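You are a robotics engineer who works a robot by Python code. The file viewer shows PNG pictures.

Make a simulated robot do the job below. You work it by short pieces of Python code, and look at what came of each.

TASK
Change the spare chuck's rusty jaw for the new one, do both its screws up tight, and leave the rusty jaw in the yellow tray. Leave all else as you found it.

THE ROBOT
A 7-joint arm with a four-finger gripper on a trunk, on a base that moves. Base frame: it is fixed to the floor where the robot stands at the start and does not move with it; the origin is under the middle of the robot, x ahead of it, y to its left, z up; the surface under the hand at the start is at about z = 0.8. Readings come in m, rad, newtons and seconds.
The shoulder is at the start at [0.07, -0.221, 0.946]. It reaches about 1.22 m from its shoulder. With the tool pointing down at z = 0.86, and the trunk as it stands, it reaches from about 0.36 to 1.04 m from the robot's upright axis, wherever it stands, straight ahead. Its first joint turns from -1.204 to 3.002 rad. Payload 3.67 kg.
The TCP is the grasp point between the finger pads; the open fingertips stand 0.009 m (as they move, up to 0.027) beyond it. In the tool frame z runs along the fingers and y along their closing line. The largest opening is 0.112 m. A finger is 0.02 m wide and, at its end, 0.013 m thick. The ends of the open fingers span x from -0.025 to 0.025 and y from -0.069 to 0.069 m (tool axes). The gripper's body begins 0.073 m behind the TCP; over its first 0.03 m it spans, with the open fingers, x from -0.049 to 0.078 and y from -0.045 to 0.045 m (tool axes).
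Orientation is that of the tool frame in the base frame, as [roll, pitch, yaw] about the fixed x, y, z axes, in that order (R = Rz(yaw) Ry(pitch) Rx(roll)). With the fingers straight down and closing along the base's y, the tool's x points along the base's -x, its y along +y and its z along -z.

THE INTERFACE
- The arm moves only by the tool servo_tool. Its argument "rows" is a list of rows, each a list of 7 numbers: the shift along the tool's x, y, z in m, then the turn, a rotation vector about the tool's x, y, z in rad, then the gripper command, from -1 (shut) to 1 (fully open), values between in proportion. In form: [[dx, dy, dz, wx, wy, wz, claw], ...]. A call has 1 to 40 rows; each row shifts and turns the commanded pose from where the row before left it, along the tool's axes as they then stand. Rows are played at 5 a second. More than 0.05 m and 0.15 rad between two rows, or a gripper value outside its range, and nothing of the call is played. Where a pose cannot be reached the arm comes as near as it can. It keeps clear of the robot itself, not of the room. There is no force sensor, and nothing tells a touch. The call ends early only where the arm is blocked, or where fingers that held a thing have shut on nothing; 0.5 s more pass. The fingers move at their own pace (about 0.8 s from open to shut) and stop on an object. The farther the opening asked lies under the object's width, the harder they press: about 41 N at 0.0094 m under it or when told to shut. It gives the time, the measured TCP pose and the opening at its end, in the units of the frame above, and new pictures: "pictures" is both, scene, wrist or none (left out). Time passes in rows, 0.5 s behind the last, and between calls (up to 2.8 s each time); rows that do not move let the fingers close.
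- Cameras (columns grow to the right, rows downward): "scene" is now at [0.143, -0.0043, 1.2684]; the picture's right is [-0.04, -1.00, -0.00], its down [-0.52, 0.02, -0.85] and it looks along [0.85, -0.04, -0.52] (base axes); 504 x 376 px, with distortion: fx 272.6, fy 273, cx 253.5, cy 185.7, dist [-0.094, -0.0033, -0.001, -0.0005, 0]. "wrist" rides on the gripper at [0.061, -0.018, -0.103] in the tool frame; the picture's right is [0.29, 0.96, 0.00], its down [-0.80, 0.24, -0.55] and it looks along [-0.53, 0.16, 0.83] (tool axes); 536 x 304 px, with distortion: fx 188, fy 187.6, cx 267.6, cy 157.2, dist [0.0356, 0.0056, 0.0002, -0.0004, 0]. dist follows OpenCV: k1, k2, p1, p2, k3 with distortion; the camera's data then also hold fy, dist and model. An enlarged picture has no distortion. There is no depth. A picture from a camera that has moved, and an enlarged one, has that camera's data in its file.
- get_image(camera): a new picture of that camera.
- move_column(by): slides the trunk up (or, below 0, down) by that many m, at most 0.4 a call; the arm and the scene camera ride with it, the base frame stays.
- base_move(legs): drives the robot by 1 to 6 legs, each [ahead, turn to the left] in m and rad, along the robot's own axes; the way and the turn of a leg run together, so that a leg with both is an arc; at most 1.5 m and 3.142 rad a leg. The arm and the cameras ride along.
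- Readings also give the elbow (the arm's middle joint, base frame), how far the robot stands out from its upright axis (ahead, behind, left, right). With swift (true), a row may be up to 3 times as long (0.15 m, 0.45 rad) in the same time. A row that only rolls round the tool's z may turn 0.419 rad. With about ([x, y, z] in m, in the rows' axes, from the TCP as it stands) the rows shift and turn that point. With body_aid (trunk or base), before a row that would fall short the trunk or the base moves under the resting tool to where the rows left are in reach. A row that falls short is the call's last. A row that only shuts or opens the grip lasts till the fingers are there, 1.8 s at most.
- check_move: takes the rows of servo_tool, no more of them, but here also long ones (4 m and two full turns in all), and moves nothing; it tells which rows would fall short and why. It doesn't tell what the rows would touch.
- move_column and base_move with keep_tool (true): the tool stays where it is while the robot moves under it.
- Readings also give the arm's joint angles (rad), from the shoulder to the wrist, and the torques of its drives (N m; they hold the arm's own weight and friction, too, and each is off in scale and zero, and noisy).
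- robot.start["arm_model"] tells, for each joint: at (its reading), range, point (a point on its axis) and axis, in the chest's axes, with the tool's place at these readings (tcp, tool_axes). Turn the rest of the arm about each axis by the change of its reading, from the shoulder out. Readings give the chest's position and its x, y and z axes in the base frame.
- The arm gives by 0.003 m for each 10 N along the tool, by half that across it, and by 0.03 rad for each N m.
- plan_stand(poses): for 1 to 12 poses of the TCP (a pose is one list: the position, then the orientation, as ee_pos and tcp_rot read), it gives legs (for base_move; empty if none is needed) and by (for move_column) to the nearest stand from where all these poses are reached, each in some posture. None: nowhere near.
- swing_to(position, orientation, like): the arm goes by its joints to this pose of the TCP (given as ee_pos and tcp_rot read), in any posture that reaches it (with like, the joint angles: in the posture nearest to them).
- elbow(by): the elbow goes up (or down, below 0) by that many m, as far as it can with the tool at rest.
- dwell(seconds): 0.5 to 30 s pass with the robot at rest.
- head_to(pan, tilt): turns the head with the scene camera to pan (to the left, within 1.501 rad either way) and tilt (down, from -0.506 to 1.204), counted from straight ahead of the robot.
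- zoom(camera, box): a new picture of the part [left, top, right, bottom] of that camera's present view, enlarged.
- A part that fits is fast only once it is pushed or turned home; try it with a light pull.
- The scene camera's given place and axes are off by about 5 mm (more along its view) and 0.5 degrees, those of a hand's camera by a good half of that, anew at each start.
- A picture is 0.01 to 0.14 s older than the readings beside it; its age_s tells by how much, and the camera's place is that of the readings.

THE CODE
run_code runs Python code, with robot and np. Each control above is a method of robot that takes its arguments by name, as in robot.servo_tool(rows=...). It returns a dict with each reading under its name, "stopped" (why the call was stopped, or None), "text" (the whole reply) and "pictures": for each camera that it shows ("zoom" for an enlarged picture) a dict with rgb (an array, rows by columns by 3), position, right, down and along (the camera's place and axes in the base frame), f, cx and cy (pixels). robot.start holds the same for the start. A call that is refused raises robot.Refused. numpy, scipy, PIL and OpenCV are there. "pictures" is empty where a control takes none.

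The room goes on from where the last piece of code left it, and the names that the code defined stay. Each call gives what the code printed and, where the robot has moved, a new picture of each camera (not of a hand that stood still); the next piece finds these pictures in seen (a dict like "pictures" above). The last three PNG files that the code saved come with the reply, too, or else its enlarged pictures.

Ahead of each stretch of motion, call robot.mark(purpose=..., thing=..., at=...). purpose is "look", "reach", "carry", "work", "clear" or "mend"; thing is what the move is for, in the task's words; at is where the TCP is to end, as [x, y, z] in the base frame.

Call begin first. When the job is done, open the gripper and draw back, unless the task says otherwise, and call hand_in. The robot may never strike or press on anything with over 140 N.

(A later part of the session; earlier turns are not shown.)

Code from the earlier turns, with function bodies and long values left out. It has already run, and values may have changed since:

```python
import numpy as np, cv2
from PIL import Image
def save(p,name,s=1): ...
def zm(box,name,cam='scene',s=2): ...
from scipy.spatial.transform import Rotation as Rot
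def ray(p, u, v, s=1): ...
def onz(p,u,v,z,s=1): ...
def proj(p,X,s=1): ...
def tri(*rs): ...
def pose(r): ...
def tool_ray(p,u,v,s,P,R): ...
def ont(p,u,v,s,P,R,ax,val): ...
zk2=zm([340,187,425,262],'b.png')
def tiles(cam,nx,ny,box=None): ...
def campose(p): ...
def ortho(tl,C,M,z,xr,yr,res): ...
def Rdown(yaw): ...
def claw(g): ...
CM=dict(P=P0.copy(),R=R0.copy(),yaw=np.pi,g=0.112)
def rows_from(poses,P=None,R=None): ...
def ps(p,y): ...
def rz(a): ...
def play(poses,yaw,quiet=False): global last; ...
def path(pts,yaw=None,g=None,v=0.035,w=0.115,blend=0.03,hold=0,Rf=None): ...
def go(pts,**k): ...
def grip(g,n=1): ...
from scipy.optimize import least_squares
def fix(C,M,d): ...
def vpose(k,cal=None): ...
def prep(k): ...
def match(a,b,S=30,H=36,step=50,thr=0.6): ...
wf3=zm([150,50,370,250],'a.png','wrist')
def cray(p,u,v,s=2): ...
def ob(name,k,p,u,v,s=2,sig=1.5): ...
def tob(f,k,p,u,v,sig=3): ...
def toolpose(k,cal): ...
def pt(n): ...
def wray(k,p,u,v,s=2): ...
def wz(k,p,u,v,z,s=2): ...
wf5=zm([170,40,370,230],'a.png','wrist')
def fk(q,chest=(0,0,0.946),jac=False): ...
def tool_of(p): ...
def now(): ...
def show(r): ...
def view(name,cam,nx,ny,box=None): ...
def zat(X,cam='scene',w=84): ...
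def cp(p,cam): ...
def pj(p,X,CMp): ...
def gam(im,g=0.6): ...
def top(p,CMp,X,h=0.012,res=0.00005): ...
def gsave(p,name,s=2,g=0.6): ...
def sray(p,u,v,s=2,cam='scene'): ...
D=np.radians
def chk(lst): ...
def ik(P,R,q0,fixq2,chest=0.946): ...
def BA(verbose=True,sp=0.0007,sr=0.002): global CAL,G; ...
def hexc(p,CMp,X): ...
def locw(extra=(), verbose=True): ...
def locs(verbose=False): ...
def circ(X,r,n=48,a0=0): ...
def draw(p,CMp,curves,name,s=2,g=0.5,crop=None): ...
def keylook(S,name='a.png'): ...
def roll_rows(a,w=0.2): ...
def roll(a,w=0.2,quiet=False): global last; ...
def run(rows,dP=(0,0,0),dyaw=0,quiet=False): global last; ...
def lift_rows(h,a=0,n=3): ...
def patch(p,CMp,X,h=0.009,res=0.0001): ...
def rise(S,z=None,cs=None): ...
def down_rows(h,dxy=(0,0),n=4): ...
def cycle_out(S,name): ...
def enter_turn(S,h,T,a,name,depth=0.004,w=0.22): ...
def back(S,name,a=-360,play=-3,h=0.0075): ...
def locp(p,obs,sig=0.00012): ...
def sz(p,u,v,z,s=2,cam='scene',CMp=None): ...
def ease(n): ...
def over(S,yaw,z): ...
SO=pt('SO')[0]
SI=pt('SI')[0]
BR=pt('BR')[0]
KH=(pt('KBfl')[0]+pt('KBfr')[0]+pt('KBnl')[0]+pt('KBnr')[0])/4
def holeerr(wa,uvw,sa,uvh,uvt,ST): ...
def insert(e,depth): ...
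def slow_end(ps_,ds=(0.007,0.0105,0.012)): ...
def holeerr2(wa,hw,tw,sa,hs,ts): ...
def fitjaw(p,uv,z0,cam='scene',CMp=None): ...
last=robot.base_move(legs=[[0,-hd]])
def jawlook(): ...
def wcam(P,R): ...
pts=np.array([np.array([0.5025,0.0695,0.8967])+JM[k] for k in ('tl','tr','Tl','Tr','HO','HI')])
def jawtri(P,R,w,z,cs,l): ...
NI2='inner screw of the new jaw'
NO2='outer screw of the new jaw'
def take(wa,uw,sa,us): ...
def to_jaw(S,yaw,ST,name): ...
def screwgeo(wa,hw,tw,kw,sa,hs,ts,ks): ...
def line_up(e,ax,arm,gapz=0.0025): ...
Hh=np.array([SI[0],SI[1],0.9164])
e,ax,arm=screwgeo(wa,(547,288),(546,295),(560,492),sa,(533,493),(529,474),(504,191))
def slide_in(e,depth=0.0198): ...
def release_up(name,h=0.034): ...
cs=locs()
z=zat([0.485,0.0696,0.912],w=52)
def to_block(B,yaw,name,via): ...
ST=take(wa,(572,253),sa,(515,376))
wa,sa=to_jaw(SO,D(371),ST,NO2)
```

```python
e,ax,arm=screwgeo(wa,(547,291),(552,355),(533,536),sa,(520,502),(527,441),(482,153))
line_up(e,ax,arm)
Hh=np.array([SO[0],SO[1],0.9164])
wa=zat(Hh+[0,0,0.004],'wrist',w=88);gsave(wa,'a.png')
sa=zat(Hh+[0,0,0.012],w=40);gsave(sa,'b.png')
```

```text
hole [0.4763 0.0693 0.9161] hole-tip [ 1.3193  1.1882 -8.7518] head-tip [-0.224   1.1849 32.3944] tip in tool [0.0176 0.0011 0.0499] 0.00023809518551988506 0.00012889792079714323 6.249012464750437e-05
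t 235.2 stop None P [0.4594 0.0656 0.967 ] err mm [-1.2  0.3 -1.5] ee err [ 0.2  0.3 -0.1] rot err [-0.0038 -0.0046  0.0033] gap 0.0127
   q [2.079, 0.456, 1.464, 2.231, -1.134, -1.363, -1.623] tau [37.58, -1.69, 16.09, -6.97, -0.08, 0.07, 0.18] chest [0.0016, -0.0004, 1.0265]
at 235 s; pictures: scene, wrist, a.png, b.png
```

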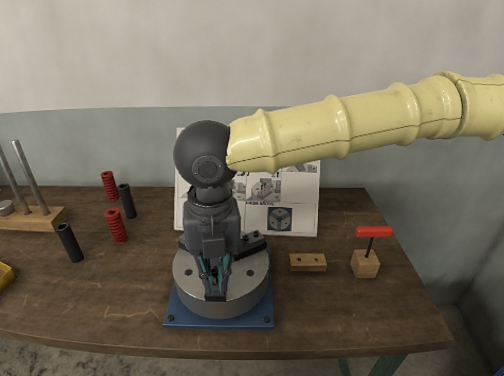

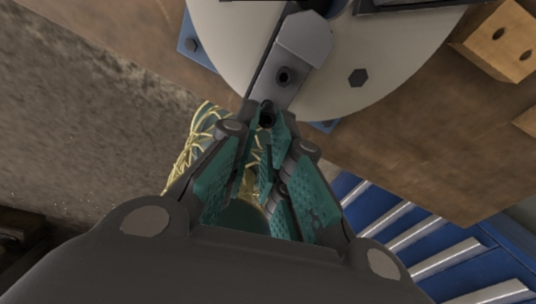

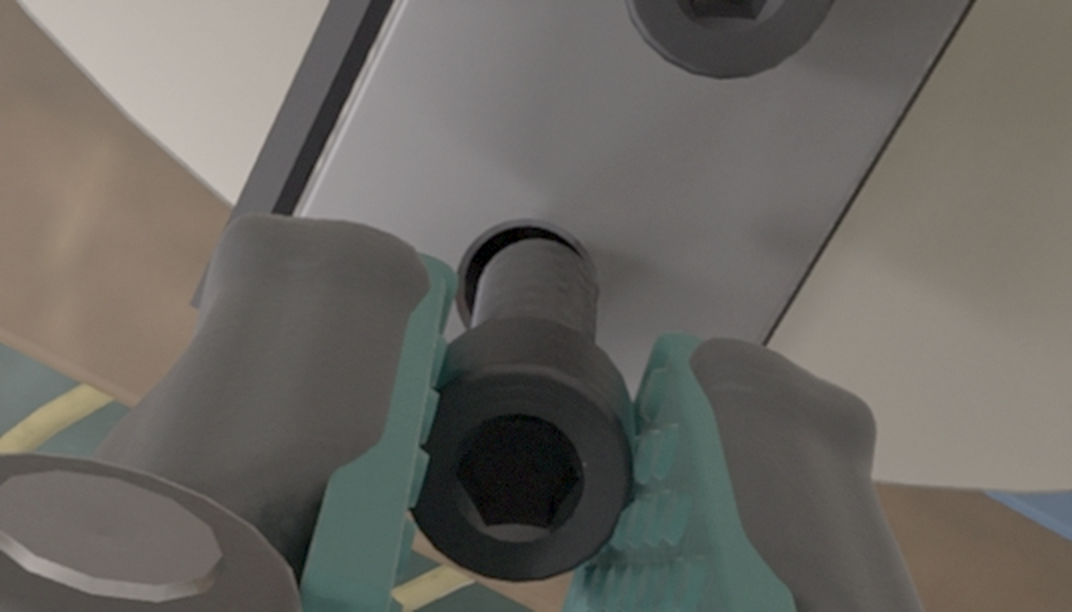

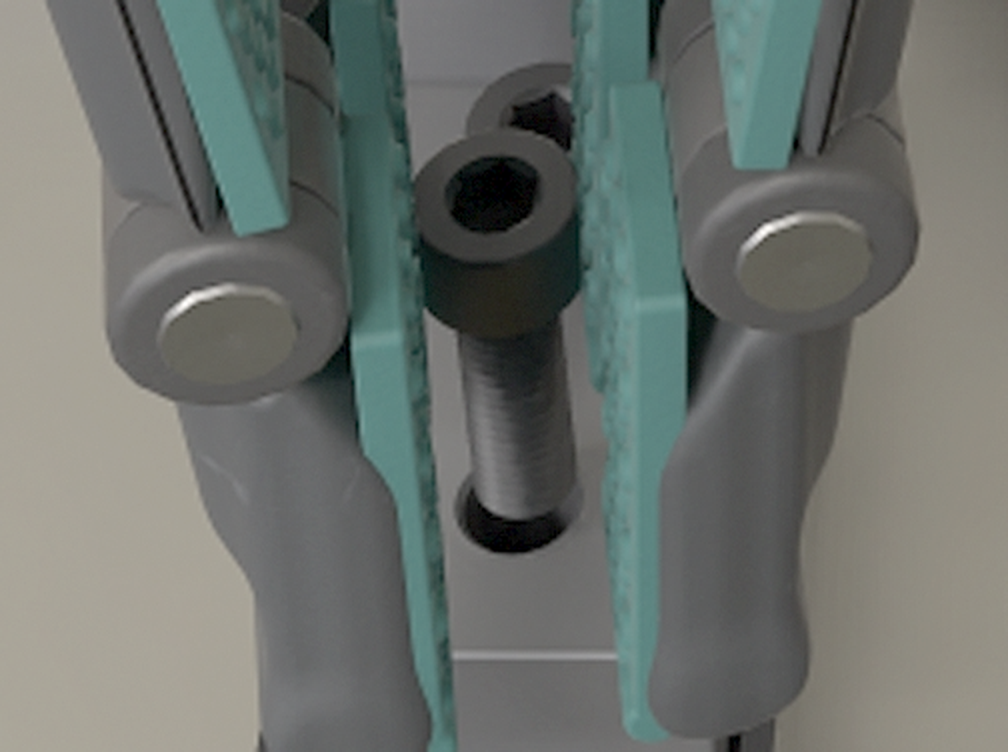

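```python
e,ax,arm=screwgeo(wa,(528,291),(540,296),(521,477),sa,(519,503),(525,477),(495,195))
slide_in(e)
sa=zat(Hh+[0,0,0.012],w=40);draw(sa,locs(),[(circ(SO+[0,0,0.0048],0.0065,16),(0,255,0))],'b.png',s=1.5);
```

```text
hole [0.4763 0.0697 0.9158] hole-tip [-0.7058  0.5699 -2.1858] head-tip [-0.2235  0.0559 32.2547] tip in tool [0.0178 0.0015 0.0491] 0.00035959079948606423 0.00031723314129117536 0.0003447865666019252
t 236.9 stop None P [0.4586 0.0662 0.946 ] err mm [-1.2  0.4 -0.6] ee err [0.  0.2 0.8] rot err [-0.0045 -0.0053  0.0014] gap 0.0127
   q [2.054, 0.449, 1.443, 2.246, -1.175, -1.344, -1.602] tau [37.0, -4.11, 16.58, -6.15, 0.11, 0.42, 0.12] chest [0.0019, -0.0005, 1.0265]
at 237 s; pictures: scene, wrist, b.png
```

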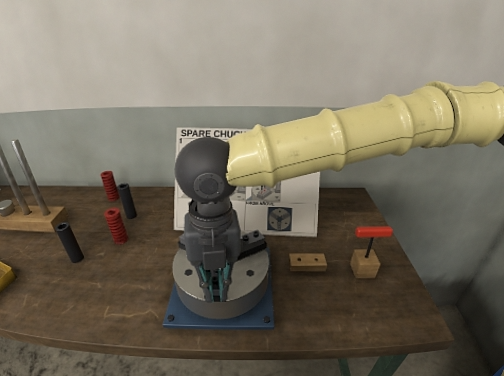

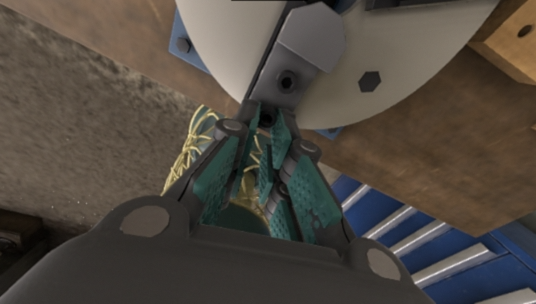

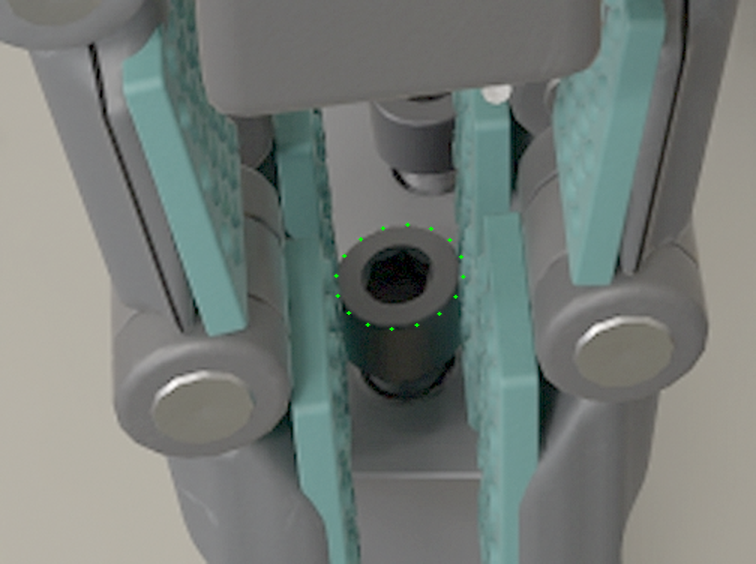

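```python
release_up(NO2)
P,R=locw();cw=wcam(P,R);wS=zat((SO+SI)/2+[0,0,0.005],'wrist',w=100)
Image.fromarray(gam(np.hstack([top(wS,cw,X+[0,0,0.0048],h=0.009,res=0.00004) for X in (SO,SI)]),0.5)).save('c.png')
print(rise(SO),rise(SI))
KG=np.array([KH[0],KH[1],0.935])
end=KG+[0,0,0.052]
robot.mark(purpose='reach',thing='hex key',at=KG.tolist())
ps_,yw=path([CM['P']+[0.01,-0.05,0.015],end+[-0.005,0.01,0.02],end],yaw=D(270),blend=0.03,v=0.03,g=0.04,Rf=(0,0,0))
ps_=slow_end(ps_)
t=robot.check_move(rows=rows_from(ps_))['text'];print(len(ps_),t);assert 'every row' in t
play(ps_,yw)
wK=zat(KG-[0,0,0.01],'wrist',w=200);gsave(wK,'a.png',2,0.8)
sK=zat(KG-[0,0,0.03],w=76);gsave(sK,'b.png',2,0.8)
```

```text
locw ['HR'] [-0.64 -0.75  0.29 -0.4   0.18 -0.42] cost 1.2
(np.float64(5.0), np.float64(0.92)) (np.float64(5.1), np.float64(0.91))
19 every row is in reach
t 242.9 stop None P [ 0.6087 -0.2786  0.974 ] err mm [ 1.8  1.4 -1. ] ee err [ 2.9  2.9 -1. ] rot err [ 0.0044 -0.0006  0.0041] gap 0.038
   q [2.258, 1.042, 1.11, 2.089, -1.211, -1.538, -0.613] tau [32.72, -18.27, 17.51, -6.39, 0.02, -0.1, 0.05] chest [0.0016, -0.0005, 1.0269]
at 243 s; pictures: scene, wrist, c.png, a.png, b.png
```

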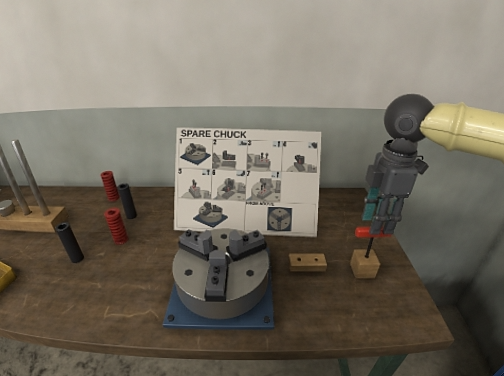

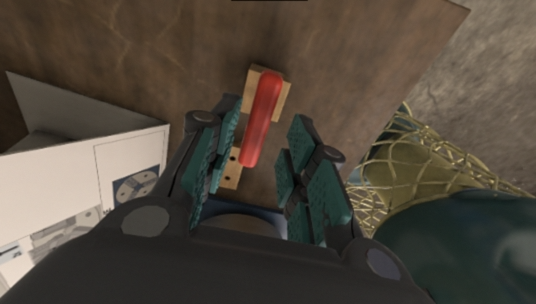

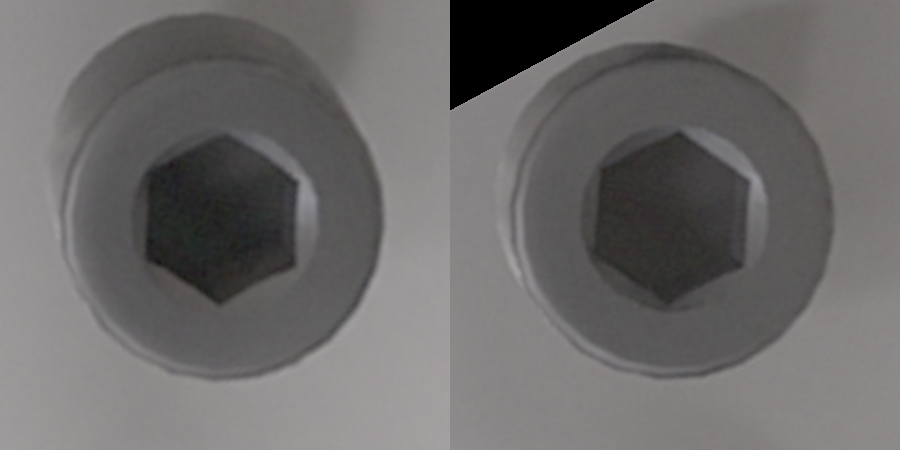

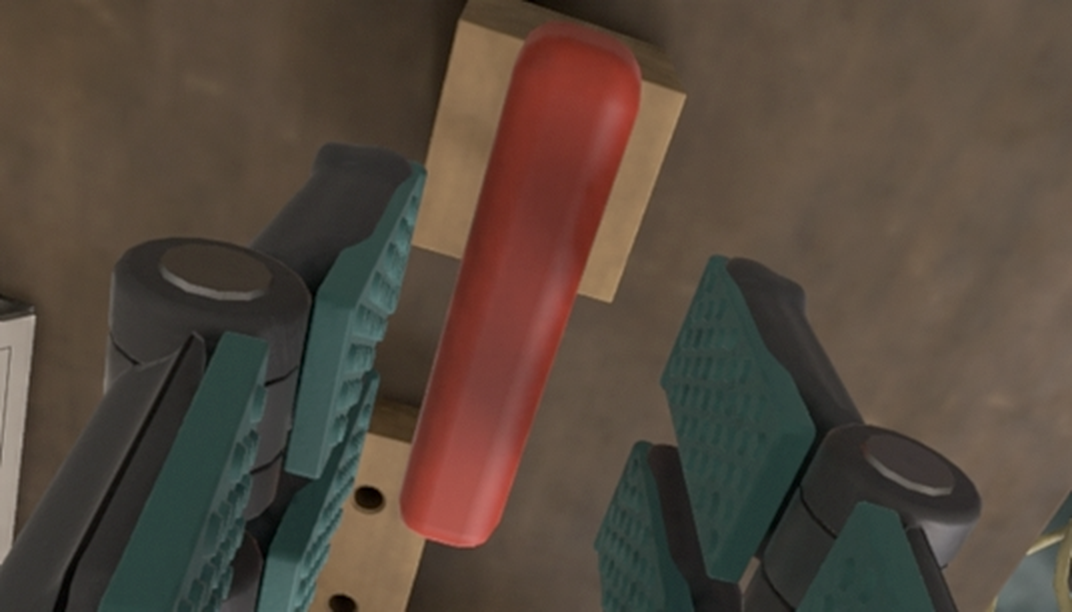

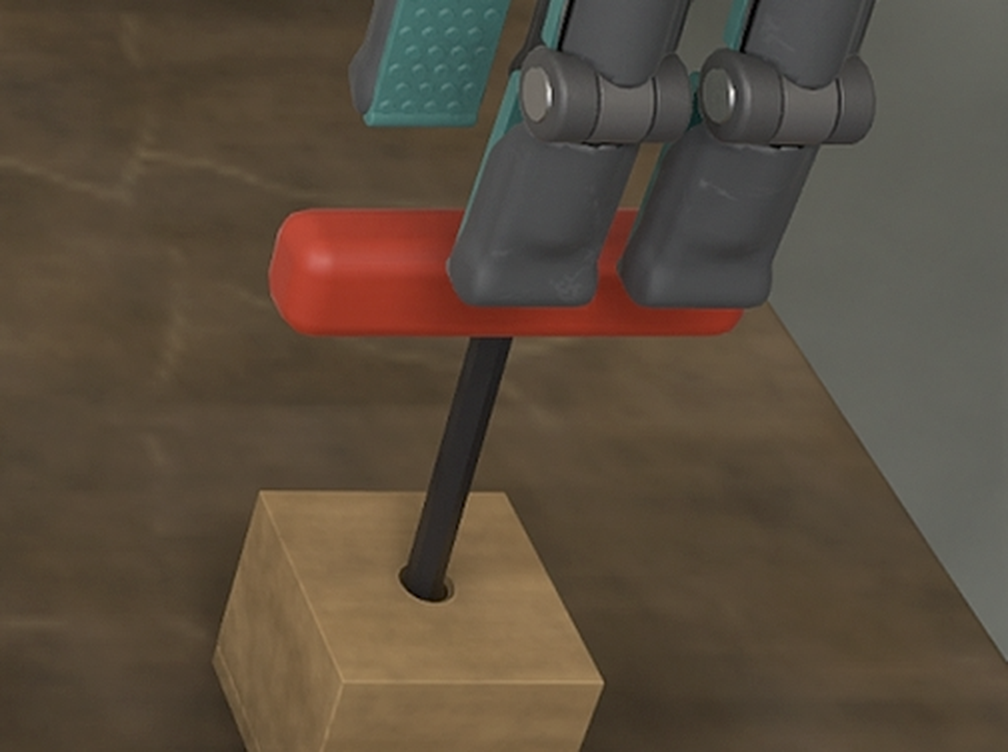

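```python
P,R=locp(wK,[(pt(n)[0],cray(wK,u,v)) for n,u,v in [('KBfr',459,18),('KBnr',686,96),('KBnl',611,302)]],0.0002)
cw=wcam(P,R);C,M=cp(sK,'scene');d=np.mean([pt(n)[0]-sz(sK,u,v,pt(n)[0][2]) for n,u,v in [('KBfl',260,491),('KBfr',505,492),('KBnl',343,682),('KBnr',604,684)]],0);cs=(C+d,M);print(d)
def planes(p,CMp,umax=1e9):
    im=p['rgb'].astype(float)+1;m=(im[...,0]/im[...,1]>1.85).astype(np.uint8)
    m=cv2.morphologyEx(m,cv2.MORPH_OPEN,np.ones((3,3),np.uint8))
    ct=max(cv2.findContours(m,cv2.RETR_EXTERNAL,cv2.CHAIN_APPROX_NONE)[0],key=cv2.contourArea);h=cv2.convexHull(ct)[:,0].astype(float)
    c=CMp[1]@cray(p,*h.mean(0),1);out=[]
    for a,b in zip(h,np.roll(h,1,0)):
        if np.linalg.norm(a-b)<4 or min(a[0],b[0])>umax: continue
        n=np.cross(CMp[1]@cray(p,*a,1),CMp[1]@cray(p,*b,1));n/=np.linalg.norm(n);n*=-np.sign(n@c);out.append((n,CMp[0]))
    return out
def fithandle(pl,dims=None):
    def f(x):
        h=x[4:7] if dims is None else dims[:3];r=x[7] if dims is None else dims[3]
        return np.array([n@(x[:3]-C)+np.abs(n@rz(x[3]))@(h-r)+r for n,C in pl])*1e3
    x0=np.r_[KH[0],KH[1],0.927,0,0.009,0.045,0.009,0.005]
    s=least_squares(f,x0 if dims is None else x0[:4],loss='soft_l1',f_scale=0.2,x_scale=1e-3);print(s.x,np.median(abs(s.fun)));return s.x
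h0=fithandle(planes(zk2,vpose('s0'))+planes(wf3,vpose('w1'))+planes(wf5,vpose('w2')))
h1=fithandle(planes(wK,cw)+planes(sK,cs,200),h0[4:]);print(P,KH)
```

```text
locp [-0.75 -0.51 -0.07 -0.25  0.37  0.38] 1.7
[-0.     -0.0001  0.    ]
[ 0.6065 -0.2797  0.9263  0.0005  0.0088  0.0424  0.0109  0.0064] 0.09546385553240756
[ 0.6107 -0.2789  0.9258  0.0022] 0.09689403364700416
[ 0.608  -0.2791  0.9739] [ 0.6069 -0.2801  0.8488]
at 243 s; pictures: none, as the robot has not moved
```

```python
tg=np.array([0.6069,-0.2801,0.9345]);end=CM['P']+tg-P
ps_,yw=path([end],g=0.033,v=0.012)
play(ps_+[(end,CM['R'],g) for g in (0.028,0.023,0.018,0.0)],yw)
KEYPOSE2=now();KEYCMD2=CM['P'].copy()
wK2=zm([170,40,370,230],'a.png','wrist',s=1)
sK2=zat(KG-[0,0,0.03],w=76);gsave(sK2,'b.png',1,0.8)
```

```text
t 245.8 stop None P [ 0.608  -0.2811  0.9348] err mm [ 2.2 -0.1 -0.8] ee err [ 2.3  0.8 -0.6] rot err [ 0.0026 -0.0013  0.0038] gap 0.0181
   q [2.213, 1.056, 1.087, 2.117, -1.267, -1.492, -0.6] tau [32.38, -17.07, 17.82, -3.97, 0.06, -0.11, -0.02] chest [0.0021, 0.0003, 1.0261]
at 246 s; pictures: scene, wrist, a.png, b.png
```

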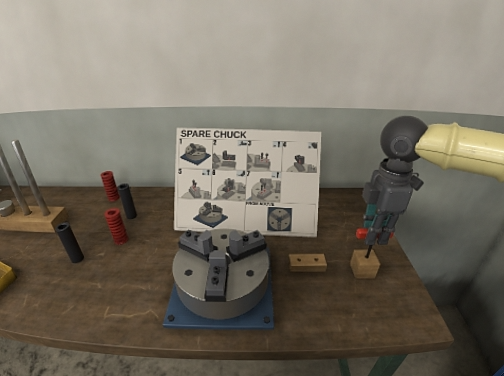

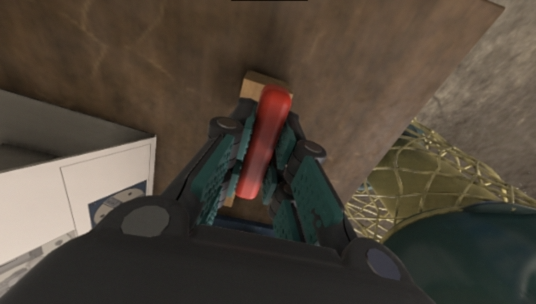

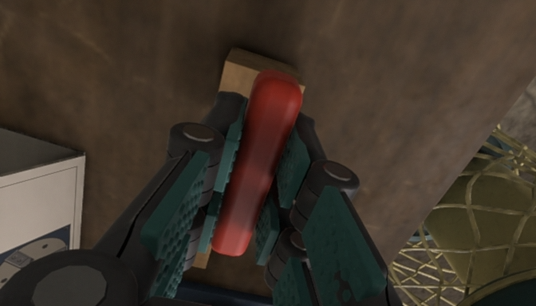

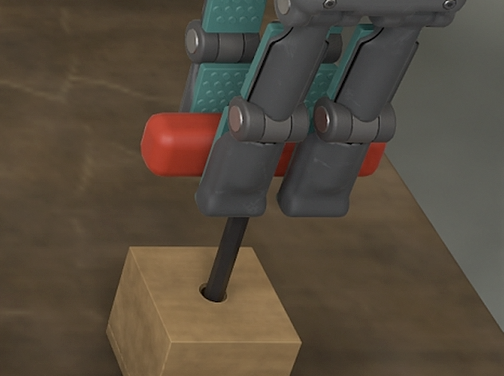

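```python
robot.mark(purpose='carry',thing='hex key',at=[SI[0],SI[1],1.063])
p0=CM['P'].copy()
play([(p0+[0,0,d],CM['R'],0) for d in (0.005,0.018,0.036,0.054,0.065)],CM['yaw'])
PA,RA=now();tA=zat(PA+RA@[0,0,0.135],w=44);gsave(tA,'b.png',2,0.5)
wA=zm([225,50,315,120],'c.png','wrist');gsave(wA,'c.png',2,0.7)
end=np.array([SI[0],SI[1],0.9291+0.1283+0.008+0.012])
ps_,yw=path([CM['P']+[-0.03,0.08,0.06],end+[-0.004,-0.06,0.008],end+[0,-0.003,0.006],end],yaw=D(446.4),blend=0.04,w=0.13)
ps_=slow_end(ps_);print(np.array([p+R_@[0,0,0.1285] for p,R_,g in ps_])[12:])
t=robot.check_move(rows=rows_from(ps_))['text'];print(len(ps_),t);assert 'every row' in t
play(ps_,yw)
TIP=np.array([0,0,0.1283]);PB,RB=locw()
T,tB,csB=keylook(SI+[0,0,0.005])
```

```text
t 247.2 stop None P [ 0.605  -0.2821  1.0024] err mm [-0.8 -1.1  1.7] ee err [0.2 0.1 0.7] rot err [0.0039 0.0011 0.005 ] gap 0.0175
   q [2.283, 1.042, 1.134, 2.075, -1.178, -1.578, -0.618] tau [33.11, -17.72, 18.05, -6.11, 0.0, -0.09, -0.05] chest [0.0021, 0.0003, 1.0261]
[[ 0.5372 -0.0961  0.9445]
 [ 0.531  -0.0792  0.9465]
 [ 0.5248 -0.0623  0.9485]
 [ 0.5186 -0.0455  0.9504]
 [ 0.5124 -0.0286  0.9524]
 [ 0.5067 -0.0115  0.9542]
 [ 0.5025  0.006   0.9555]
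 [ 0.5003  0.024   0.9561]
 [ 0.5007  0.042   0.9557]
 [ 0.5017  0.0573  0.9547]
 [ 0.5023  0.067   0.9526]
 [ 0.5024  0.0694  0.9489]
 [ 0.5024  0.0694  0.9419]
 [ 0.5024  0.0694  0.9384]
 [ 0.5024  0.0694  0.9369]]
27 every row is in reach
t 253.0 stop None P [0.5004 0.0683 1.0648] err mm [-1.9 -1.1 -0.6] ee err [-1.5  0.4 -0.9] rot err [-0.0007 -0.0057  0.0051] gap 0.0175
   q [2.009, 0.44, 1.682, 2.058, -1.084, -1.641, -2.993] tau [38.38, -2.19, 17.92, -7.25, -0.2, 0.05, 0.21] chest [0.0021, 0.0007, 1.0263]
locw ['HL', 'HB'] [-0.85  0.01  0.12 -0.05  0.52  0.41] cost 0.9
locw ['HL', 'HB'] [-0.85  0.01  0.12 -0.05  0.52  0.41] cost 0.9
tip [0.5003 0.0682 0.9367] tip-socket mm [-2.11 -1.16  7.45] tilt [ 0.0052 -0.0008] tip-cmd [  -2.11   -1.16 -128.75]
at 253 s; pictures: scene, wrist, b.png, c.png, a.png
```

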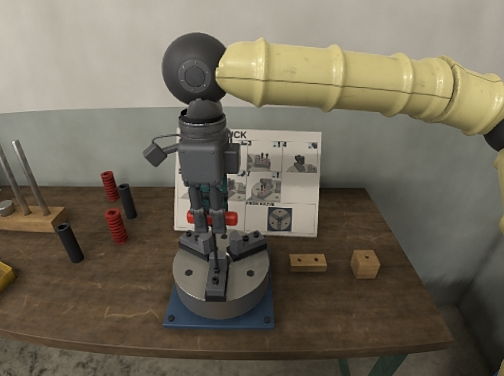

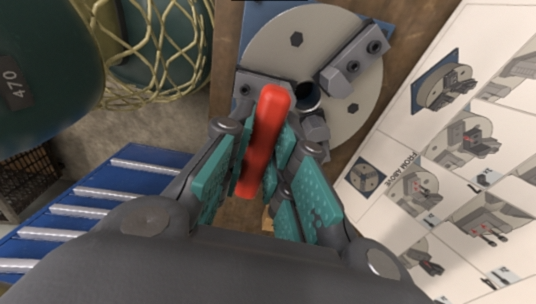

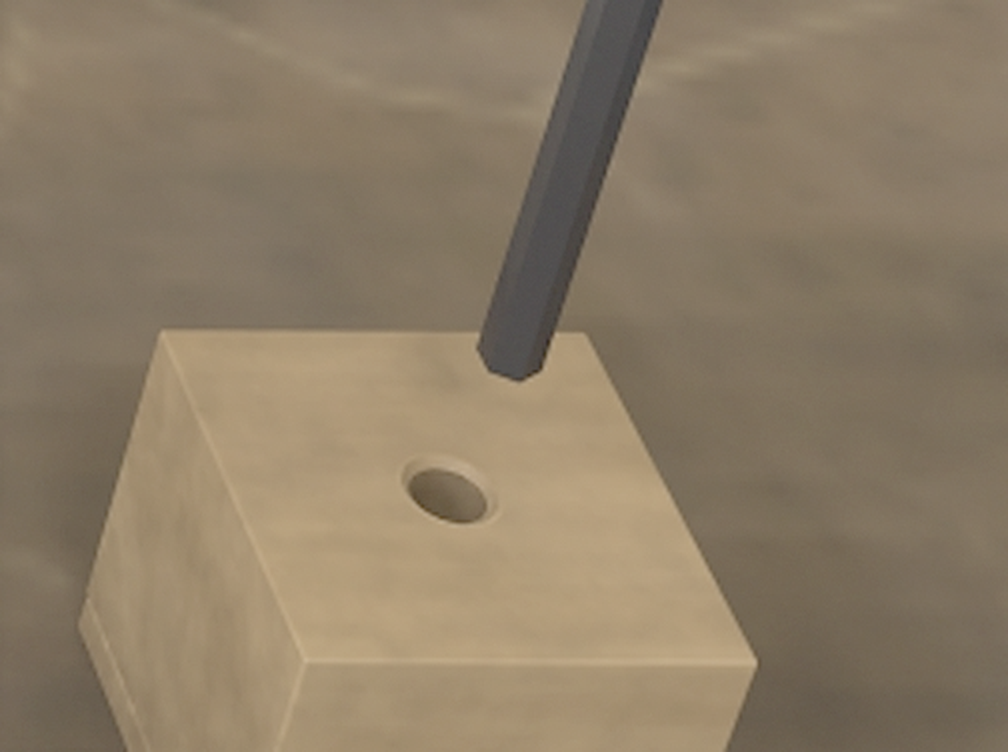

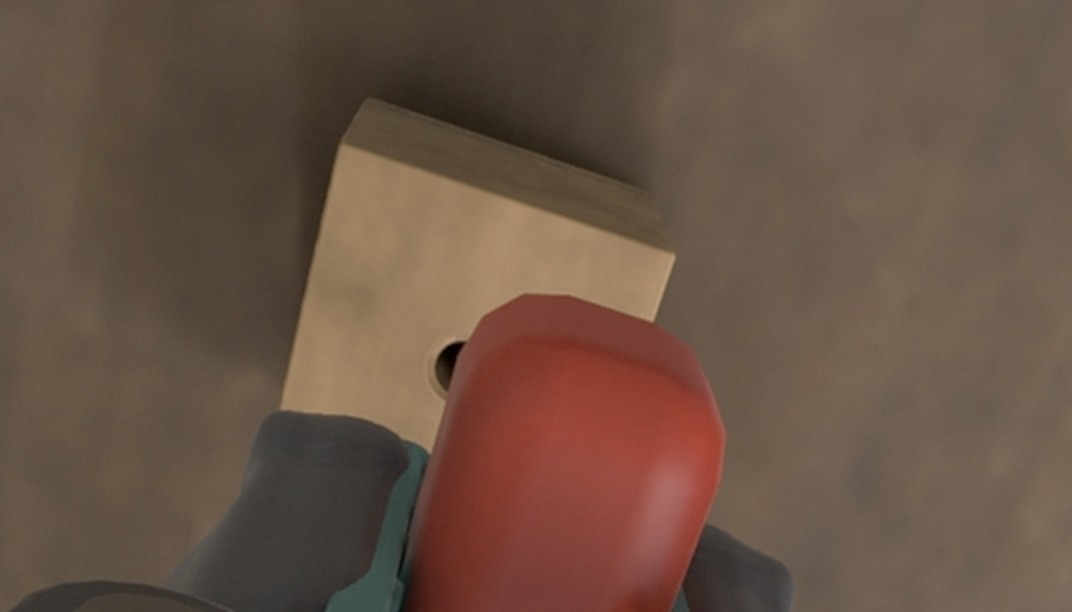

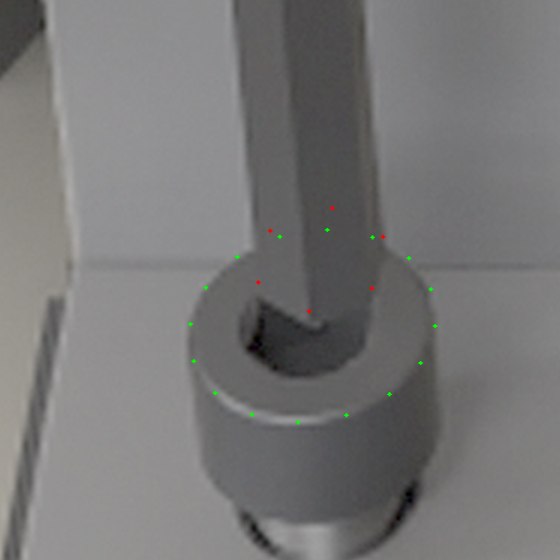

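```python
PA,RA=locp(wA,[(pt(n)[0],cray(wA,u,v)) for n,u,v in [('KBfr',340,142),('KBnr',676,254)]],0.0002)
C,M=cp(tA,'scene');d=np.mean([pt(n)[0]-sz(tA,u,v,pt(n)[0][2]) for n,u,v in [('KBfl',161,330),('KBfr',584,333),('KBnl',305,661),('KBnr',758,663)]],0)
rA=(RA.T@(C+d-PA),RA.T@M@cray(tA,510,359));rB=(RB.T@(csB[0]-PB),RB.T@csB[1]@cray(tB,798.5,557.5,3))
TIP,dd=tri(rA,rB);print(TIP,dd)
T=PB+RB@TIP;print((T-SI-[0,0,0.005])*1e3)
for a in (-300,-363,-380): print(a,robot.check_move(rows=down_rows(0.011)+roll_rows(D(a),0.25))['text'][:150])
print(robot.check_move(rows=down_rows(0.011,n=1)+[[0,0,0,0,0,D(121),-1]]*3+[[0,0,-0.008,0,0,0,-1]]+[[0,0,0,0,0,-D(118),-1]]*3)['text'][:150])
```

```text
locp [-0.03  0.64 -0.06  0.46  0.06 -0.26] 0.8
[-0.0002  0.0004  0.13  ] [0.0002593985689746223, 0.0002593985689745894]
[-1.6933 -1.3431  5.6951]
-300 every row is in reach
-363 every row is in reach
-380 every row is in reach
every row is in reach
at 253 s; pictures: scene, wrist
```

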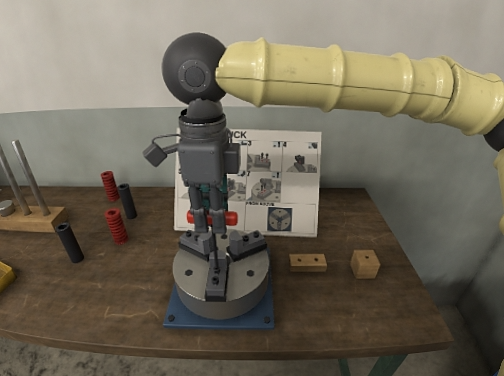

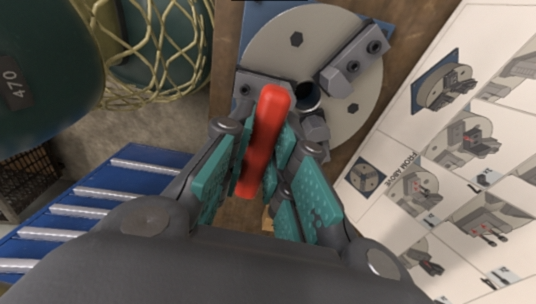

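```python
S=SI+[0,0,0.005];d=S+[0,0,0.002]-T
robot.mark(purpose='work',thing=NI2,at=[SI[0],SI[1],1.054])
run(down_rows(-d[2],d[:2],n=3),d,0)
T,z,cs=keylook(S,'b.png')
if np.linalg.norm((T-S)[:2])<0.0013:
    d=S-[0,0,0.006]-T;run(down_rows(-d[2],d[:2],n=5),d,0)
    T,z,cs=keylook(S)
```

```text
t 253.8 stop None P [0.5026 0.0707 1.0626] err mm [-1.5 -0.   0.9] ee err [-1.7 -0.1  0.6] rot err [-0.0014 -0.005   0.004 ] gap 0.0175
   q [2.007, 0.436, 1.679, 2.056, -1.089, -1.637, -2.995] tau [38.54, -1.57, 16.26, -6.99, -0.05, 0.12, 0.15] chest [0.0021, 0.0006, 1.0263]
locw ['HL', 'HB'] [-0.81 -0.4   0.06 -0.39  0.52  0.8 ] cost 1.2
tip [0.5028 0.0699 0.9326] tip-socket mm [0.4  0.53 3.37] tilt [ 0.0045 -0.0018] tip-cmd [  -1.29   -0.81 -129.13]
t 255.3 stop None P [0.5022 0.0699 1.0542] err mm [-1.5 -0.3  1.9] ee err [-1.4  0.5  2.8] rot err [-0.0023 -0.0056  0.0033] gap 0.0175
   q [2.002, 0.436, 1.667, 2.063, -1.098, -1.628, -2.995] tau [36.55, -1.68, 15.97, -6.53, -0.24, 0.0, 0.1] chest [0.002, 0.0007, 1.0263]
locw ['HL', 'HB'] [-0.19 -0.04 -0.26 -0.06  0.26  1.29] cost 0.8
tip [0.5031 0.0694 0.9239] tip-socket mm [ 0.75  0.01 -5.29] tilt [ 0.0053 -0.0024] tip-cmd [  -0.54   -0.81 -128.42]
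at 255 s; pictures: scene, wrist, b.png, a.png
```

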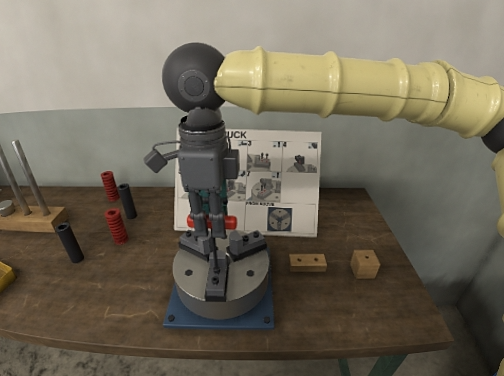

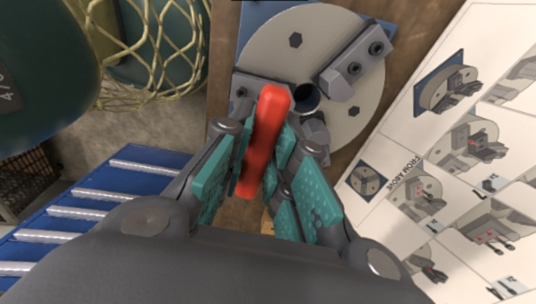

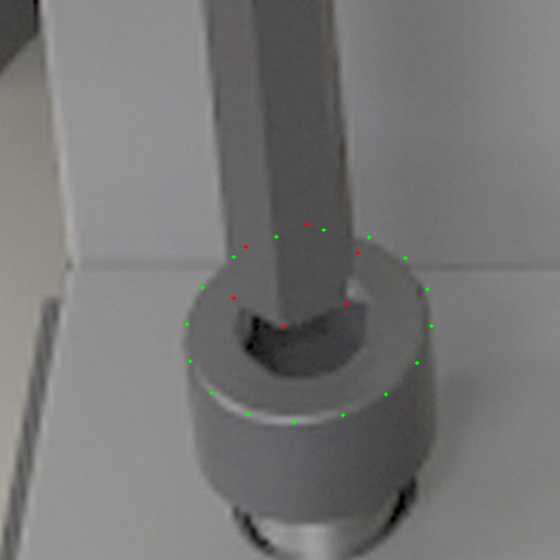

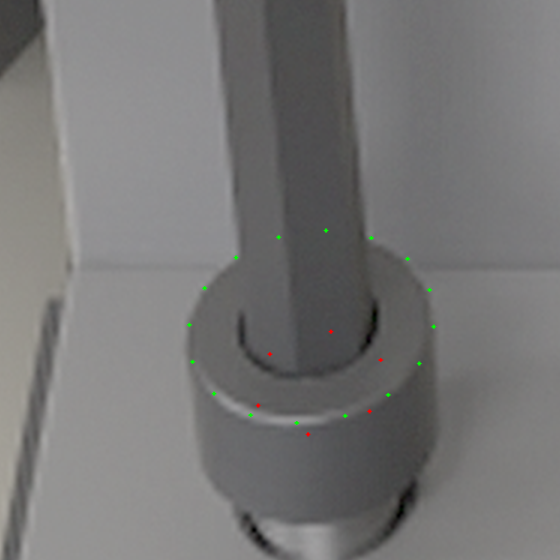

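```python
robot.mark(purpose='work',thing=NI2,at=(CM['P']-[0,0,0.0006]).tolist())
d=np.array([-0.0004,0,-0.0006])
run(down_rows(-d[2],d[:2],n=1)+roll_rows(D(-363),0.22),d,D(-363))
h=rise(SI);print(h,last['elbow']);T,z,cs=keylook(SI+[0,0,h[0]/1e3])
```

```text
t 261.7 stop None P [0.502  0.0704 1.0528] err mm [-1.3  0.3  1.1] ee err [-1.4  0.4  1.1] rot err [-0.0061 -0.0118  0.002 ] gap 0.0181
   q [2.868, 0.099, 0.756, 2.066, -0.328, -0.962, 2.604] tau [21.11, 6.46, 5.46, -12.79, 0.41, -0.09, 0.14] chest [0.0005, 0.0, 1.0263]
(np.float64(3.7), np.float64(0.82)) [0.2381, -0.2507, 1.5174]
locw ['HL', 'HB'] [-0.73  0.1  -0.25  0.06  0.69  0.26] cost 0.8
tip [0.5031 0.0695 0.9225] tip-socket mm [ 0.74  0.18 -5.37] tilt [ 0.0111 -0.006 ] tip-cmd [  -0.15   -0.64 -129.2 ]
at 262 s; pictures: scene, wrist, a.png
```

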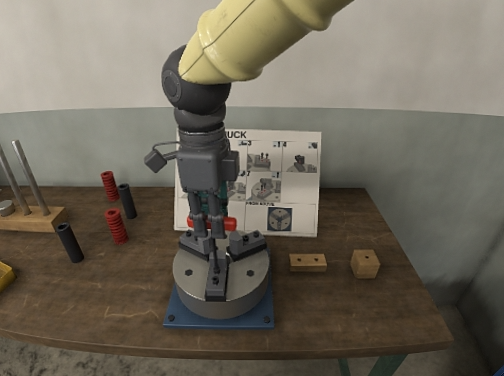

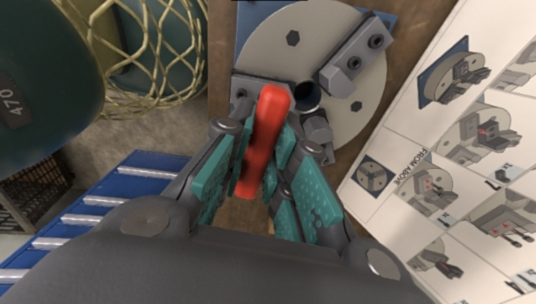

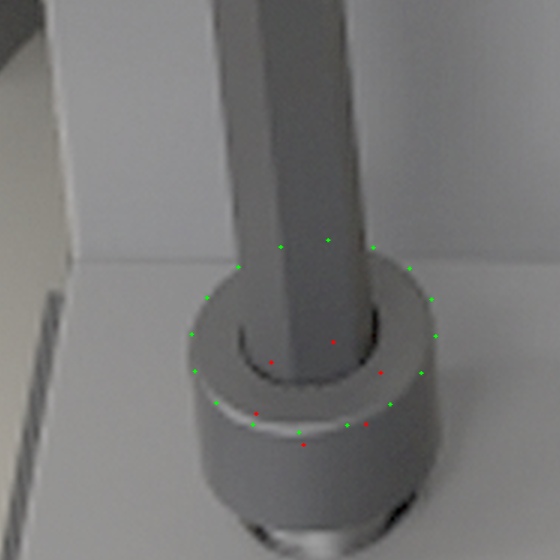

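```python
for k in (1,2):
    t=robot.check_move(rows=lift_rows(0.01,D(3))+roll_rows(D(360),0.33))['text'];assert 'every row' in t,t
    h,T=back(SI,NI2,a=360,play=3,h=0.01)
    if not(abs(h-(0.005-0.00125*k))<0.0005 and np.linalg.norm((T-SI)[:2])<0.003 and T[2]-SI[2]-h>0.0012): print('check');break
    h=enter_turn(SI,h,T,D(-363),NI2,depth=0.0058)
```

```text
t 266.7 stop None P [0.5019 0.0718 1.0627] err mm [-1.4  1.6  1. ] ee err [-0.9  0.7  0.8] rot err [0.0025 0.0032 0.0097] gap 0.0181
   q [1.874, 0.415, 1.819, 2.051, -1.145, -1.754, -2.946] tau [40.38, -1.74, 17.19, -6.32, -0.12, -0.08, 0.12] chest [0.0013, -0.0016, 1.0241]
rise (np.float64(3.7), np.float64(0.83))
locw ['HL', 'HB'] [ 0.62 -1.85  0.02 -1.5  -0.51  0.33] cost 4.8
tip [0.5026 0.0699 0.9327] tip-socket mm [0.21 0.52 4.76] tilt [-0.0027  0.001 ] tip-cmd [  -0.68   -0.29 -129.07]
move [ -0.2113  -0.5247 -10.5591]
t 274.0 stop None P [0.5007 0.0708 1.0515] err mm [-2.4  1.1  0.4] ee err [-1.9  1.   0.2] rot err [ 0.0032 -0.0123  0.0071] gap 0.0181
   q [2.883, 0.089, 0.738, 2.073, -0.3, -0.942, 2.567] tau [22.53, 7.93, 4.08, -13.59, 0.09, -0.5, 0.07] chest [0.0007, -0.0004, 1.0259]
rise (np.float64(2.5), np.float64(0.84))
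locw ['HL', 'HB'] [ 0.12 -0.82  0.01 -0.66 -0.15  1.02] cost 1.4
tip [0.5028 0.0701 0.9215] tip-socket mm [ 0.44  0.71 -5.19] tilt [0.0124 0.0026] tip-cmd [  -0.24    0.42 -129.66]
t 278.9 stop None P [0.5016 0.069  1.0618] err mm [-1.5 -0.7  0.6] ee err [-1.   1.   1.6] rot err [0.0044 0.0005 0.0019] gap 0.0181
   q [1.833, 0.408, 1.862, 2.056, -1.164, -1.789, -2.92] tau [40.94, -2.13, 16.7, -5.25, 0.13, -0.16, 0.14] chest [0.0012, -0.0007, 1.0254]
rise (np.float64(2.5), np.float64(0.85))
locw ['HL', 'HB'] [-0.21  0.02 -0.17 -0.    0.25  0.59] cost 0.2
tip [0.5017 0.0694 0.9316] tip-socket mm [-0.67  0.01  4.9 ] tilt [-0.0008  0.0044] tip-cmd [  -1.36   -0.28 -129.57]
move [  0.6745  -0.0095 -10.6994]
t 285.9 stop None P [0.5012 0.0687 1.0504] err mm [-2.5 -0.9 -0.1] ee err [-1.1  0.2  0.1] rot err [ 0.0022 -0.0044  0.0063] gap 0.0181
   q [2.847, 0.12, 0.77, 2.066, -0.353, -0.965, 2.618] tau [25.39, 7.81, 5.41, -12.5, -0.09, -0.44, 0.09] chest [0.0009, -0.0001, 1.0258]
rise (np.float64(1.2), np.float64(0.81))
locw ['HL', 'HB'] [ 0.75  0.96  0.03  0.65 -0.73  3.64] cost 6.6
tip [0.503  0.0699 0.9204] tip-socket mm [ 0.67  0.51 -5.01] tilt [0.0051 0.0029] tip-cmd [  -0.69    0.23 -130.08]
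at 286 s; pictures: scene, wrist, a.png, b.png
```

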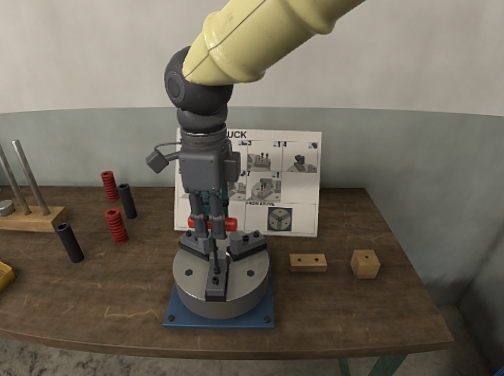

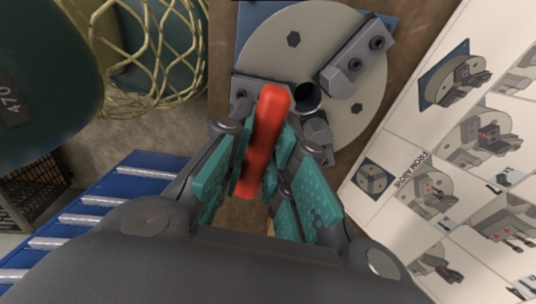

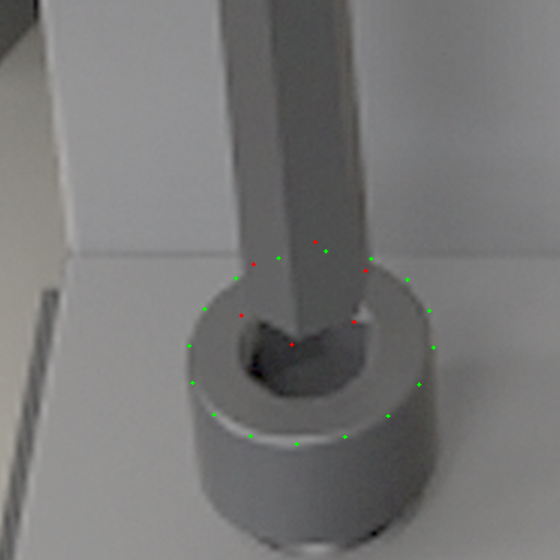

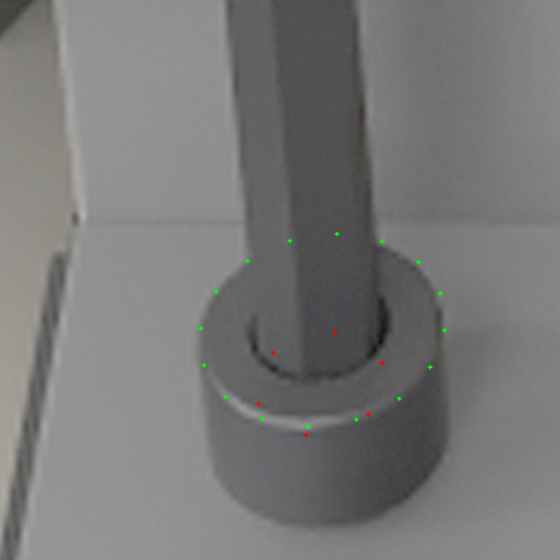

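```python
h,T=back(SI,NI2,a=360,play=3,h=0.01)
assert np.linalg.norm((T-SI)[:2])<0.003 and T[2]-SI[2]-h>0.0012
h=enter_turn(SI,h,T,D(-310),NI2,depth=0.006)
def tq():
    P,R=now();return last['joint torques'][6],Rot.from_matrix(R@CM['R'].T).as_rotvec()[2],last['finger_gap']
def snug(step=8,lim=0.55,ymin=70):
    while np.degrees(CM['yaw'])-step>ymin:
        roll(D(-step),0.08,quiet=True);t=tq();print(round(np.degrees(CM['yaw']),1),np.round(t,4),last['joint angles'][6],last['joint torques'][4:6])
        if last['stopped'] or abs(t[0]-0.14)>lim or abs(t[1])>0.025 or t[2]>0.0188: break
snug(10)
print(rise(SI))
```

```text
t 290.8 stop None P [0.5023 0.0682 1.0621] err mm [-1.5 -1.4  1.7] ee err [-0.3 -1.7  1.2] rot err [-0.0006  0.0004  0.0061] gap 0.0181
   q [1.859, 0.415, 1.831, 2.056, -1.154, -1.766, -2.937] tau [40.83, -1.52, 18.06, -5.96, 0.01, -0.17, 0.18] chest [0.001, -0.0007, 1.0258]
rise (np.float64(1.3), np.float64(0.87))
locw ['HL', 'HB'] [ 0.02  0.12 -0.99  0.15  0.73  0.12] cost 1.5
tip [0.5026 0.0681 0.9311] tip-socket mm [ 0.19 -1.26  5.58] tilt [-0.0011 -0.0004] tip-cmd [  -1.17   -1.54 -129.39]
move [ -0.1907   1.2596 -11.5806]
t 297.2 stop None P [0.5021 0.0689 1.0498] err mm [-1.4 -2.   0.9] ee err [-0.1 -0.7  0.3] rot err [ 0.0032 -0.0068  0.0051] gap 0.0181
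   q [2.719, 0.232, 0.909, 2.07, -0.555, -1.04, 1.894] tau [28.78, 3.88, 9.86, -13.3, 0.27, -0.3, 0.18] chest [0.0012, -0.0007, 1.0264]
rise (np.float64(0.2), np.float64(0.81))
locw ['HL'] [-0.13  0.82  0.05  0.64  0.09  0.14] cost 0.8
tip [0.5033 0.0704 0.9198] tip-socket mm [ 0.9   1.04 -4.6 ] tilt [0.0067 0.0038] tip-cmd [  -0.26   -0.5  -129.09]
126.4 [0.17   0.0056 0.0181] 2.018 [0.52, 0.07]
116.4 [-0.05    0.0114  0.0181] 2.136 [0.34, 0.15]
106.4 [0.17   0.0092 0.0181] 2.297 [0.39, 0.05]
96.4 [0.08   0.0043 0.0181] 2.414 [0.45, 0.32]
86.4 [0.05   0.0109 0.0175] 2.529 [0.18, 0.33]
76.4 [0.23   0.0115 0.018 ] 2.649 [0.12, 0.22]
(np.float64(0.0), np.float64(0.84))
at 303 s; pictures: scene, wrist, a.png, b.png
```

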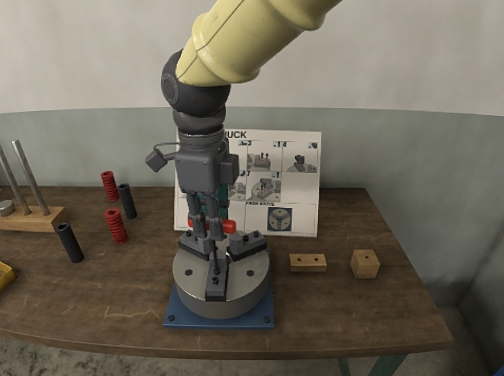

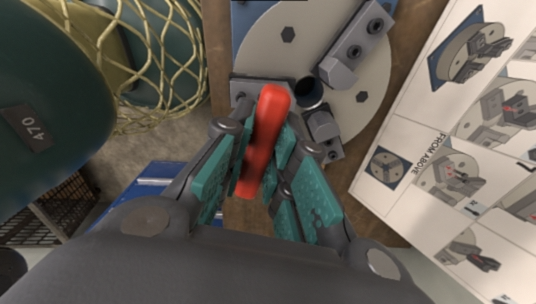

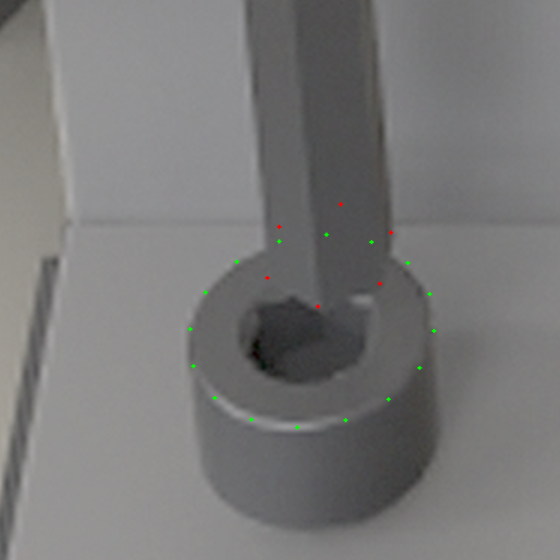

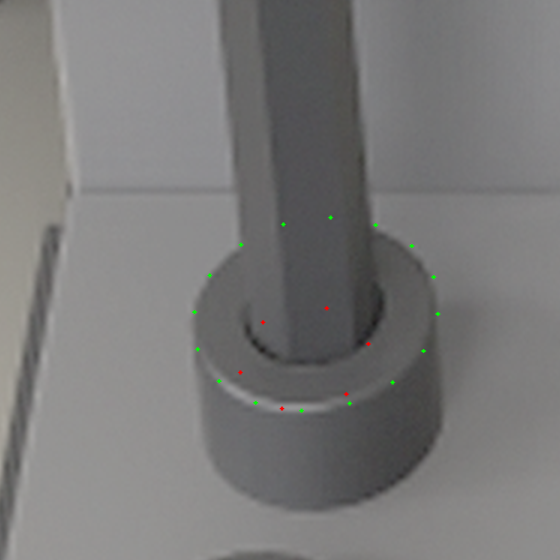

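```python
for a in (10,20,25): print(a,robot.check_move(rows=roll_rows(D(-a),0.08))['text'][:160])
if 'every row' in robot.check_move(rows=roll_rows(D(-20),0.08))['text']: snug(10,ymin=55)
else: snug(10,ymin=65)
print(rise(SI));T,z,cs=keylook(SI)
w=zm([170,40,370,230],'b.png','wrist',s=1.5)
```

```text
10 every row is in reach
20 every row is in reach
25 every row is in reach
66.4 [0.4    0.0191 0.018 ] 2.766 [1.01, -0.05]
56.4 [0.57  0.022 0.018] 2.869 [0.07, 0.13]
(np.float64(0.0), np.float64(0.84))
locw ['HL', 'HB'] [-1.34 -0.47 -0.7  -0.36  1.44  1.24] cost 3.7
tip [0.503  0.0696 0.9193] tip-socket mm [ 0.64  0.22 -4.94] tilt [ 0.0002 -0.0011] tip-cmd [  -0.53   -1.32 -129.63]
at 305 s; pictures: scene, wrist, a.png, b.png
```

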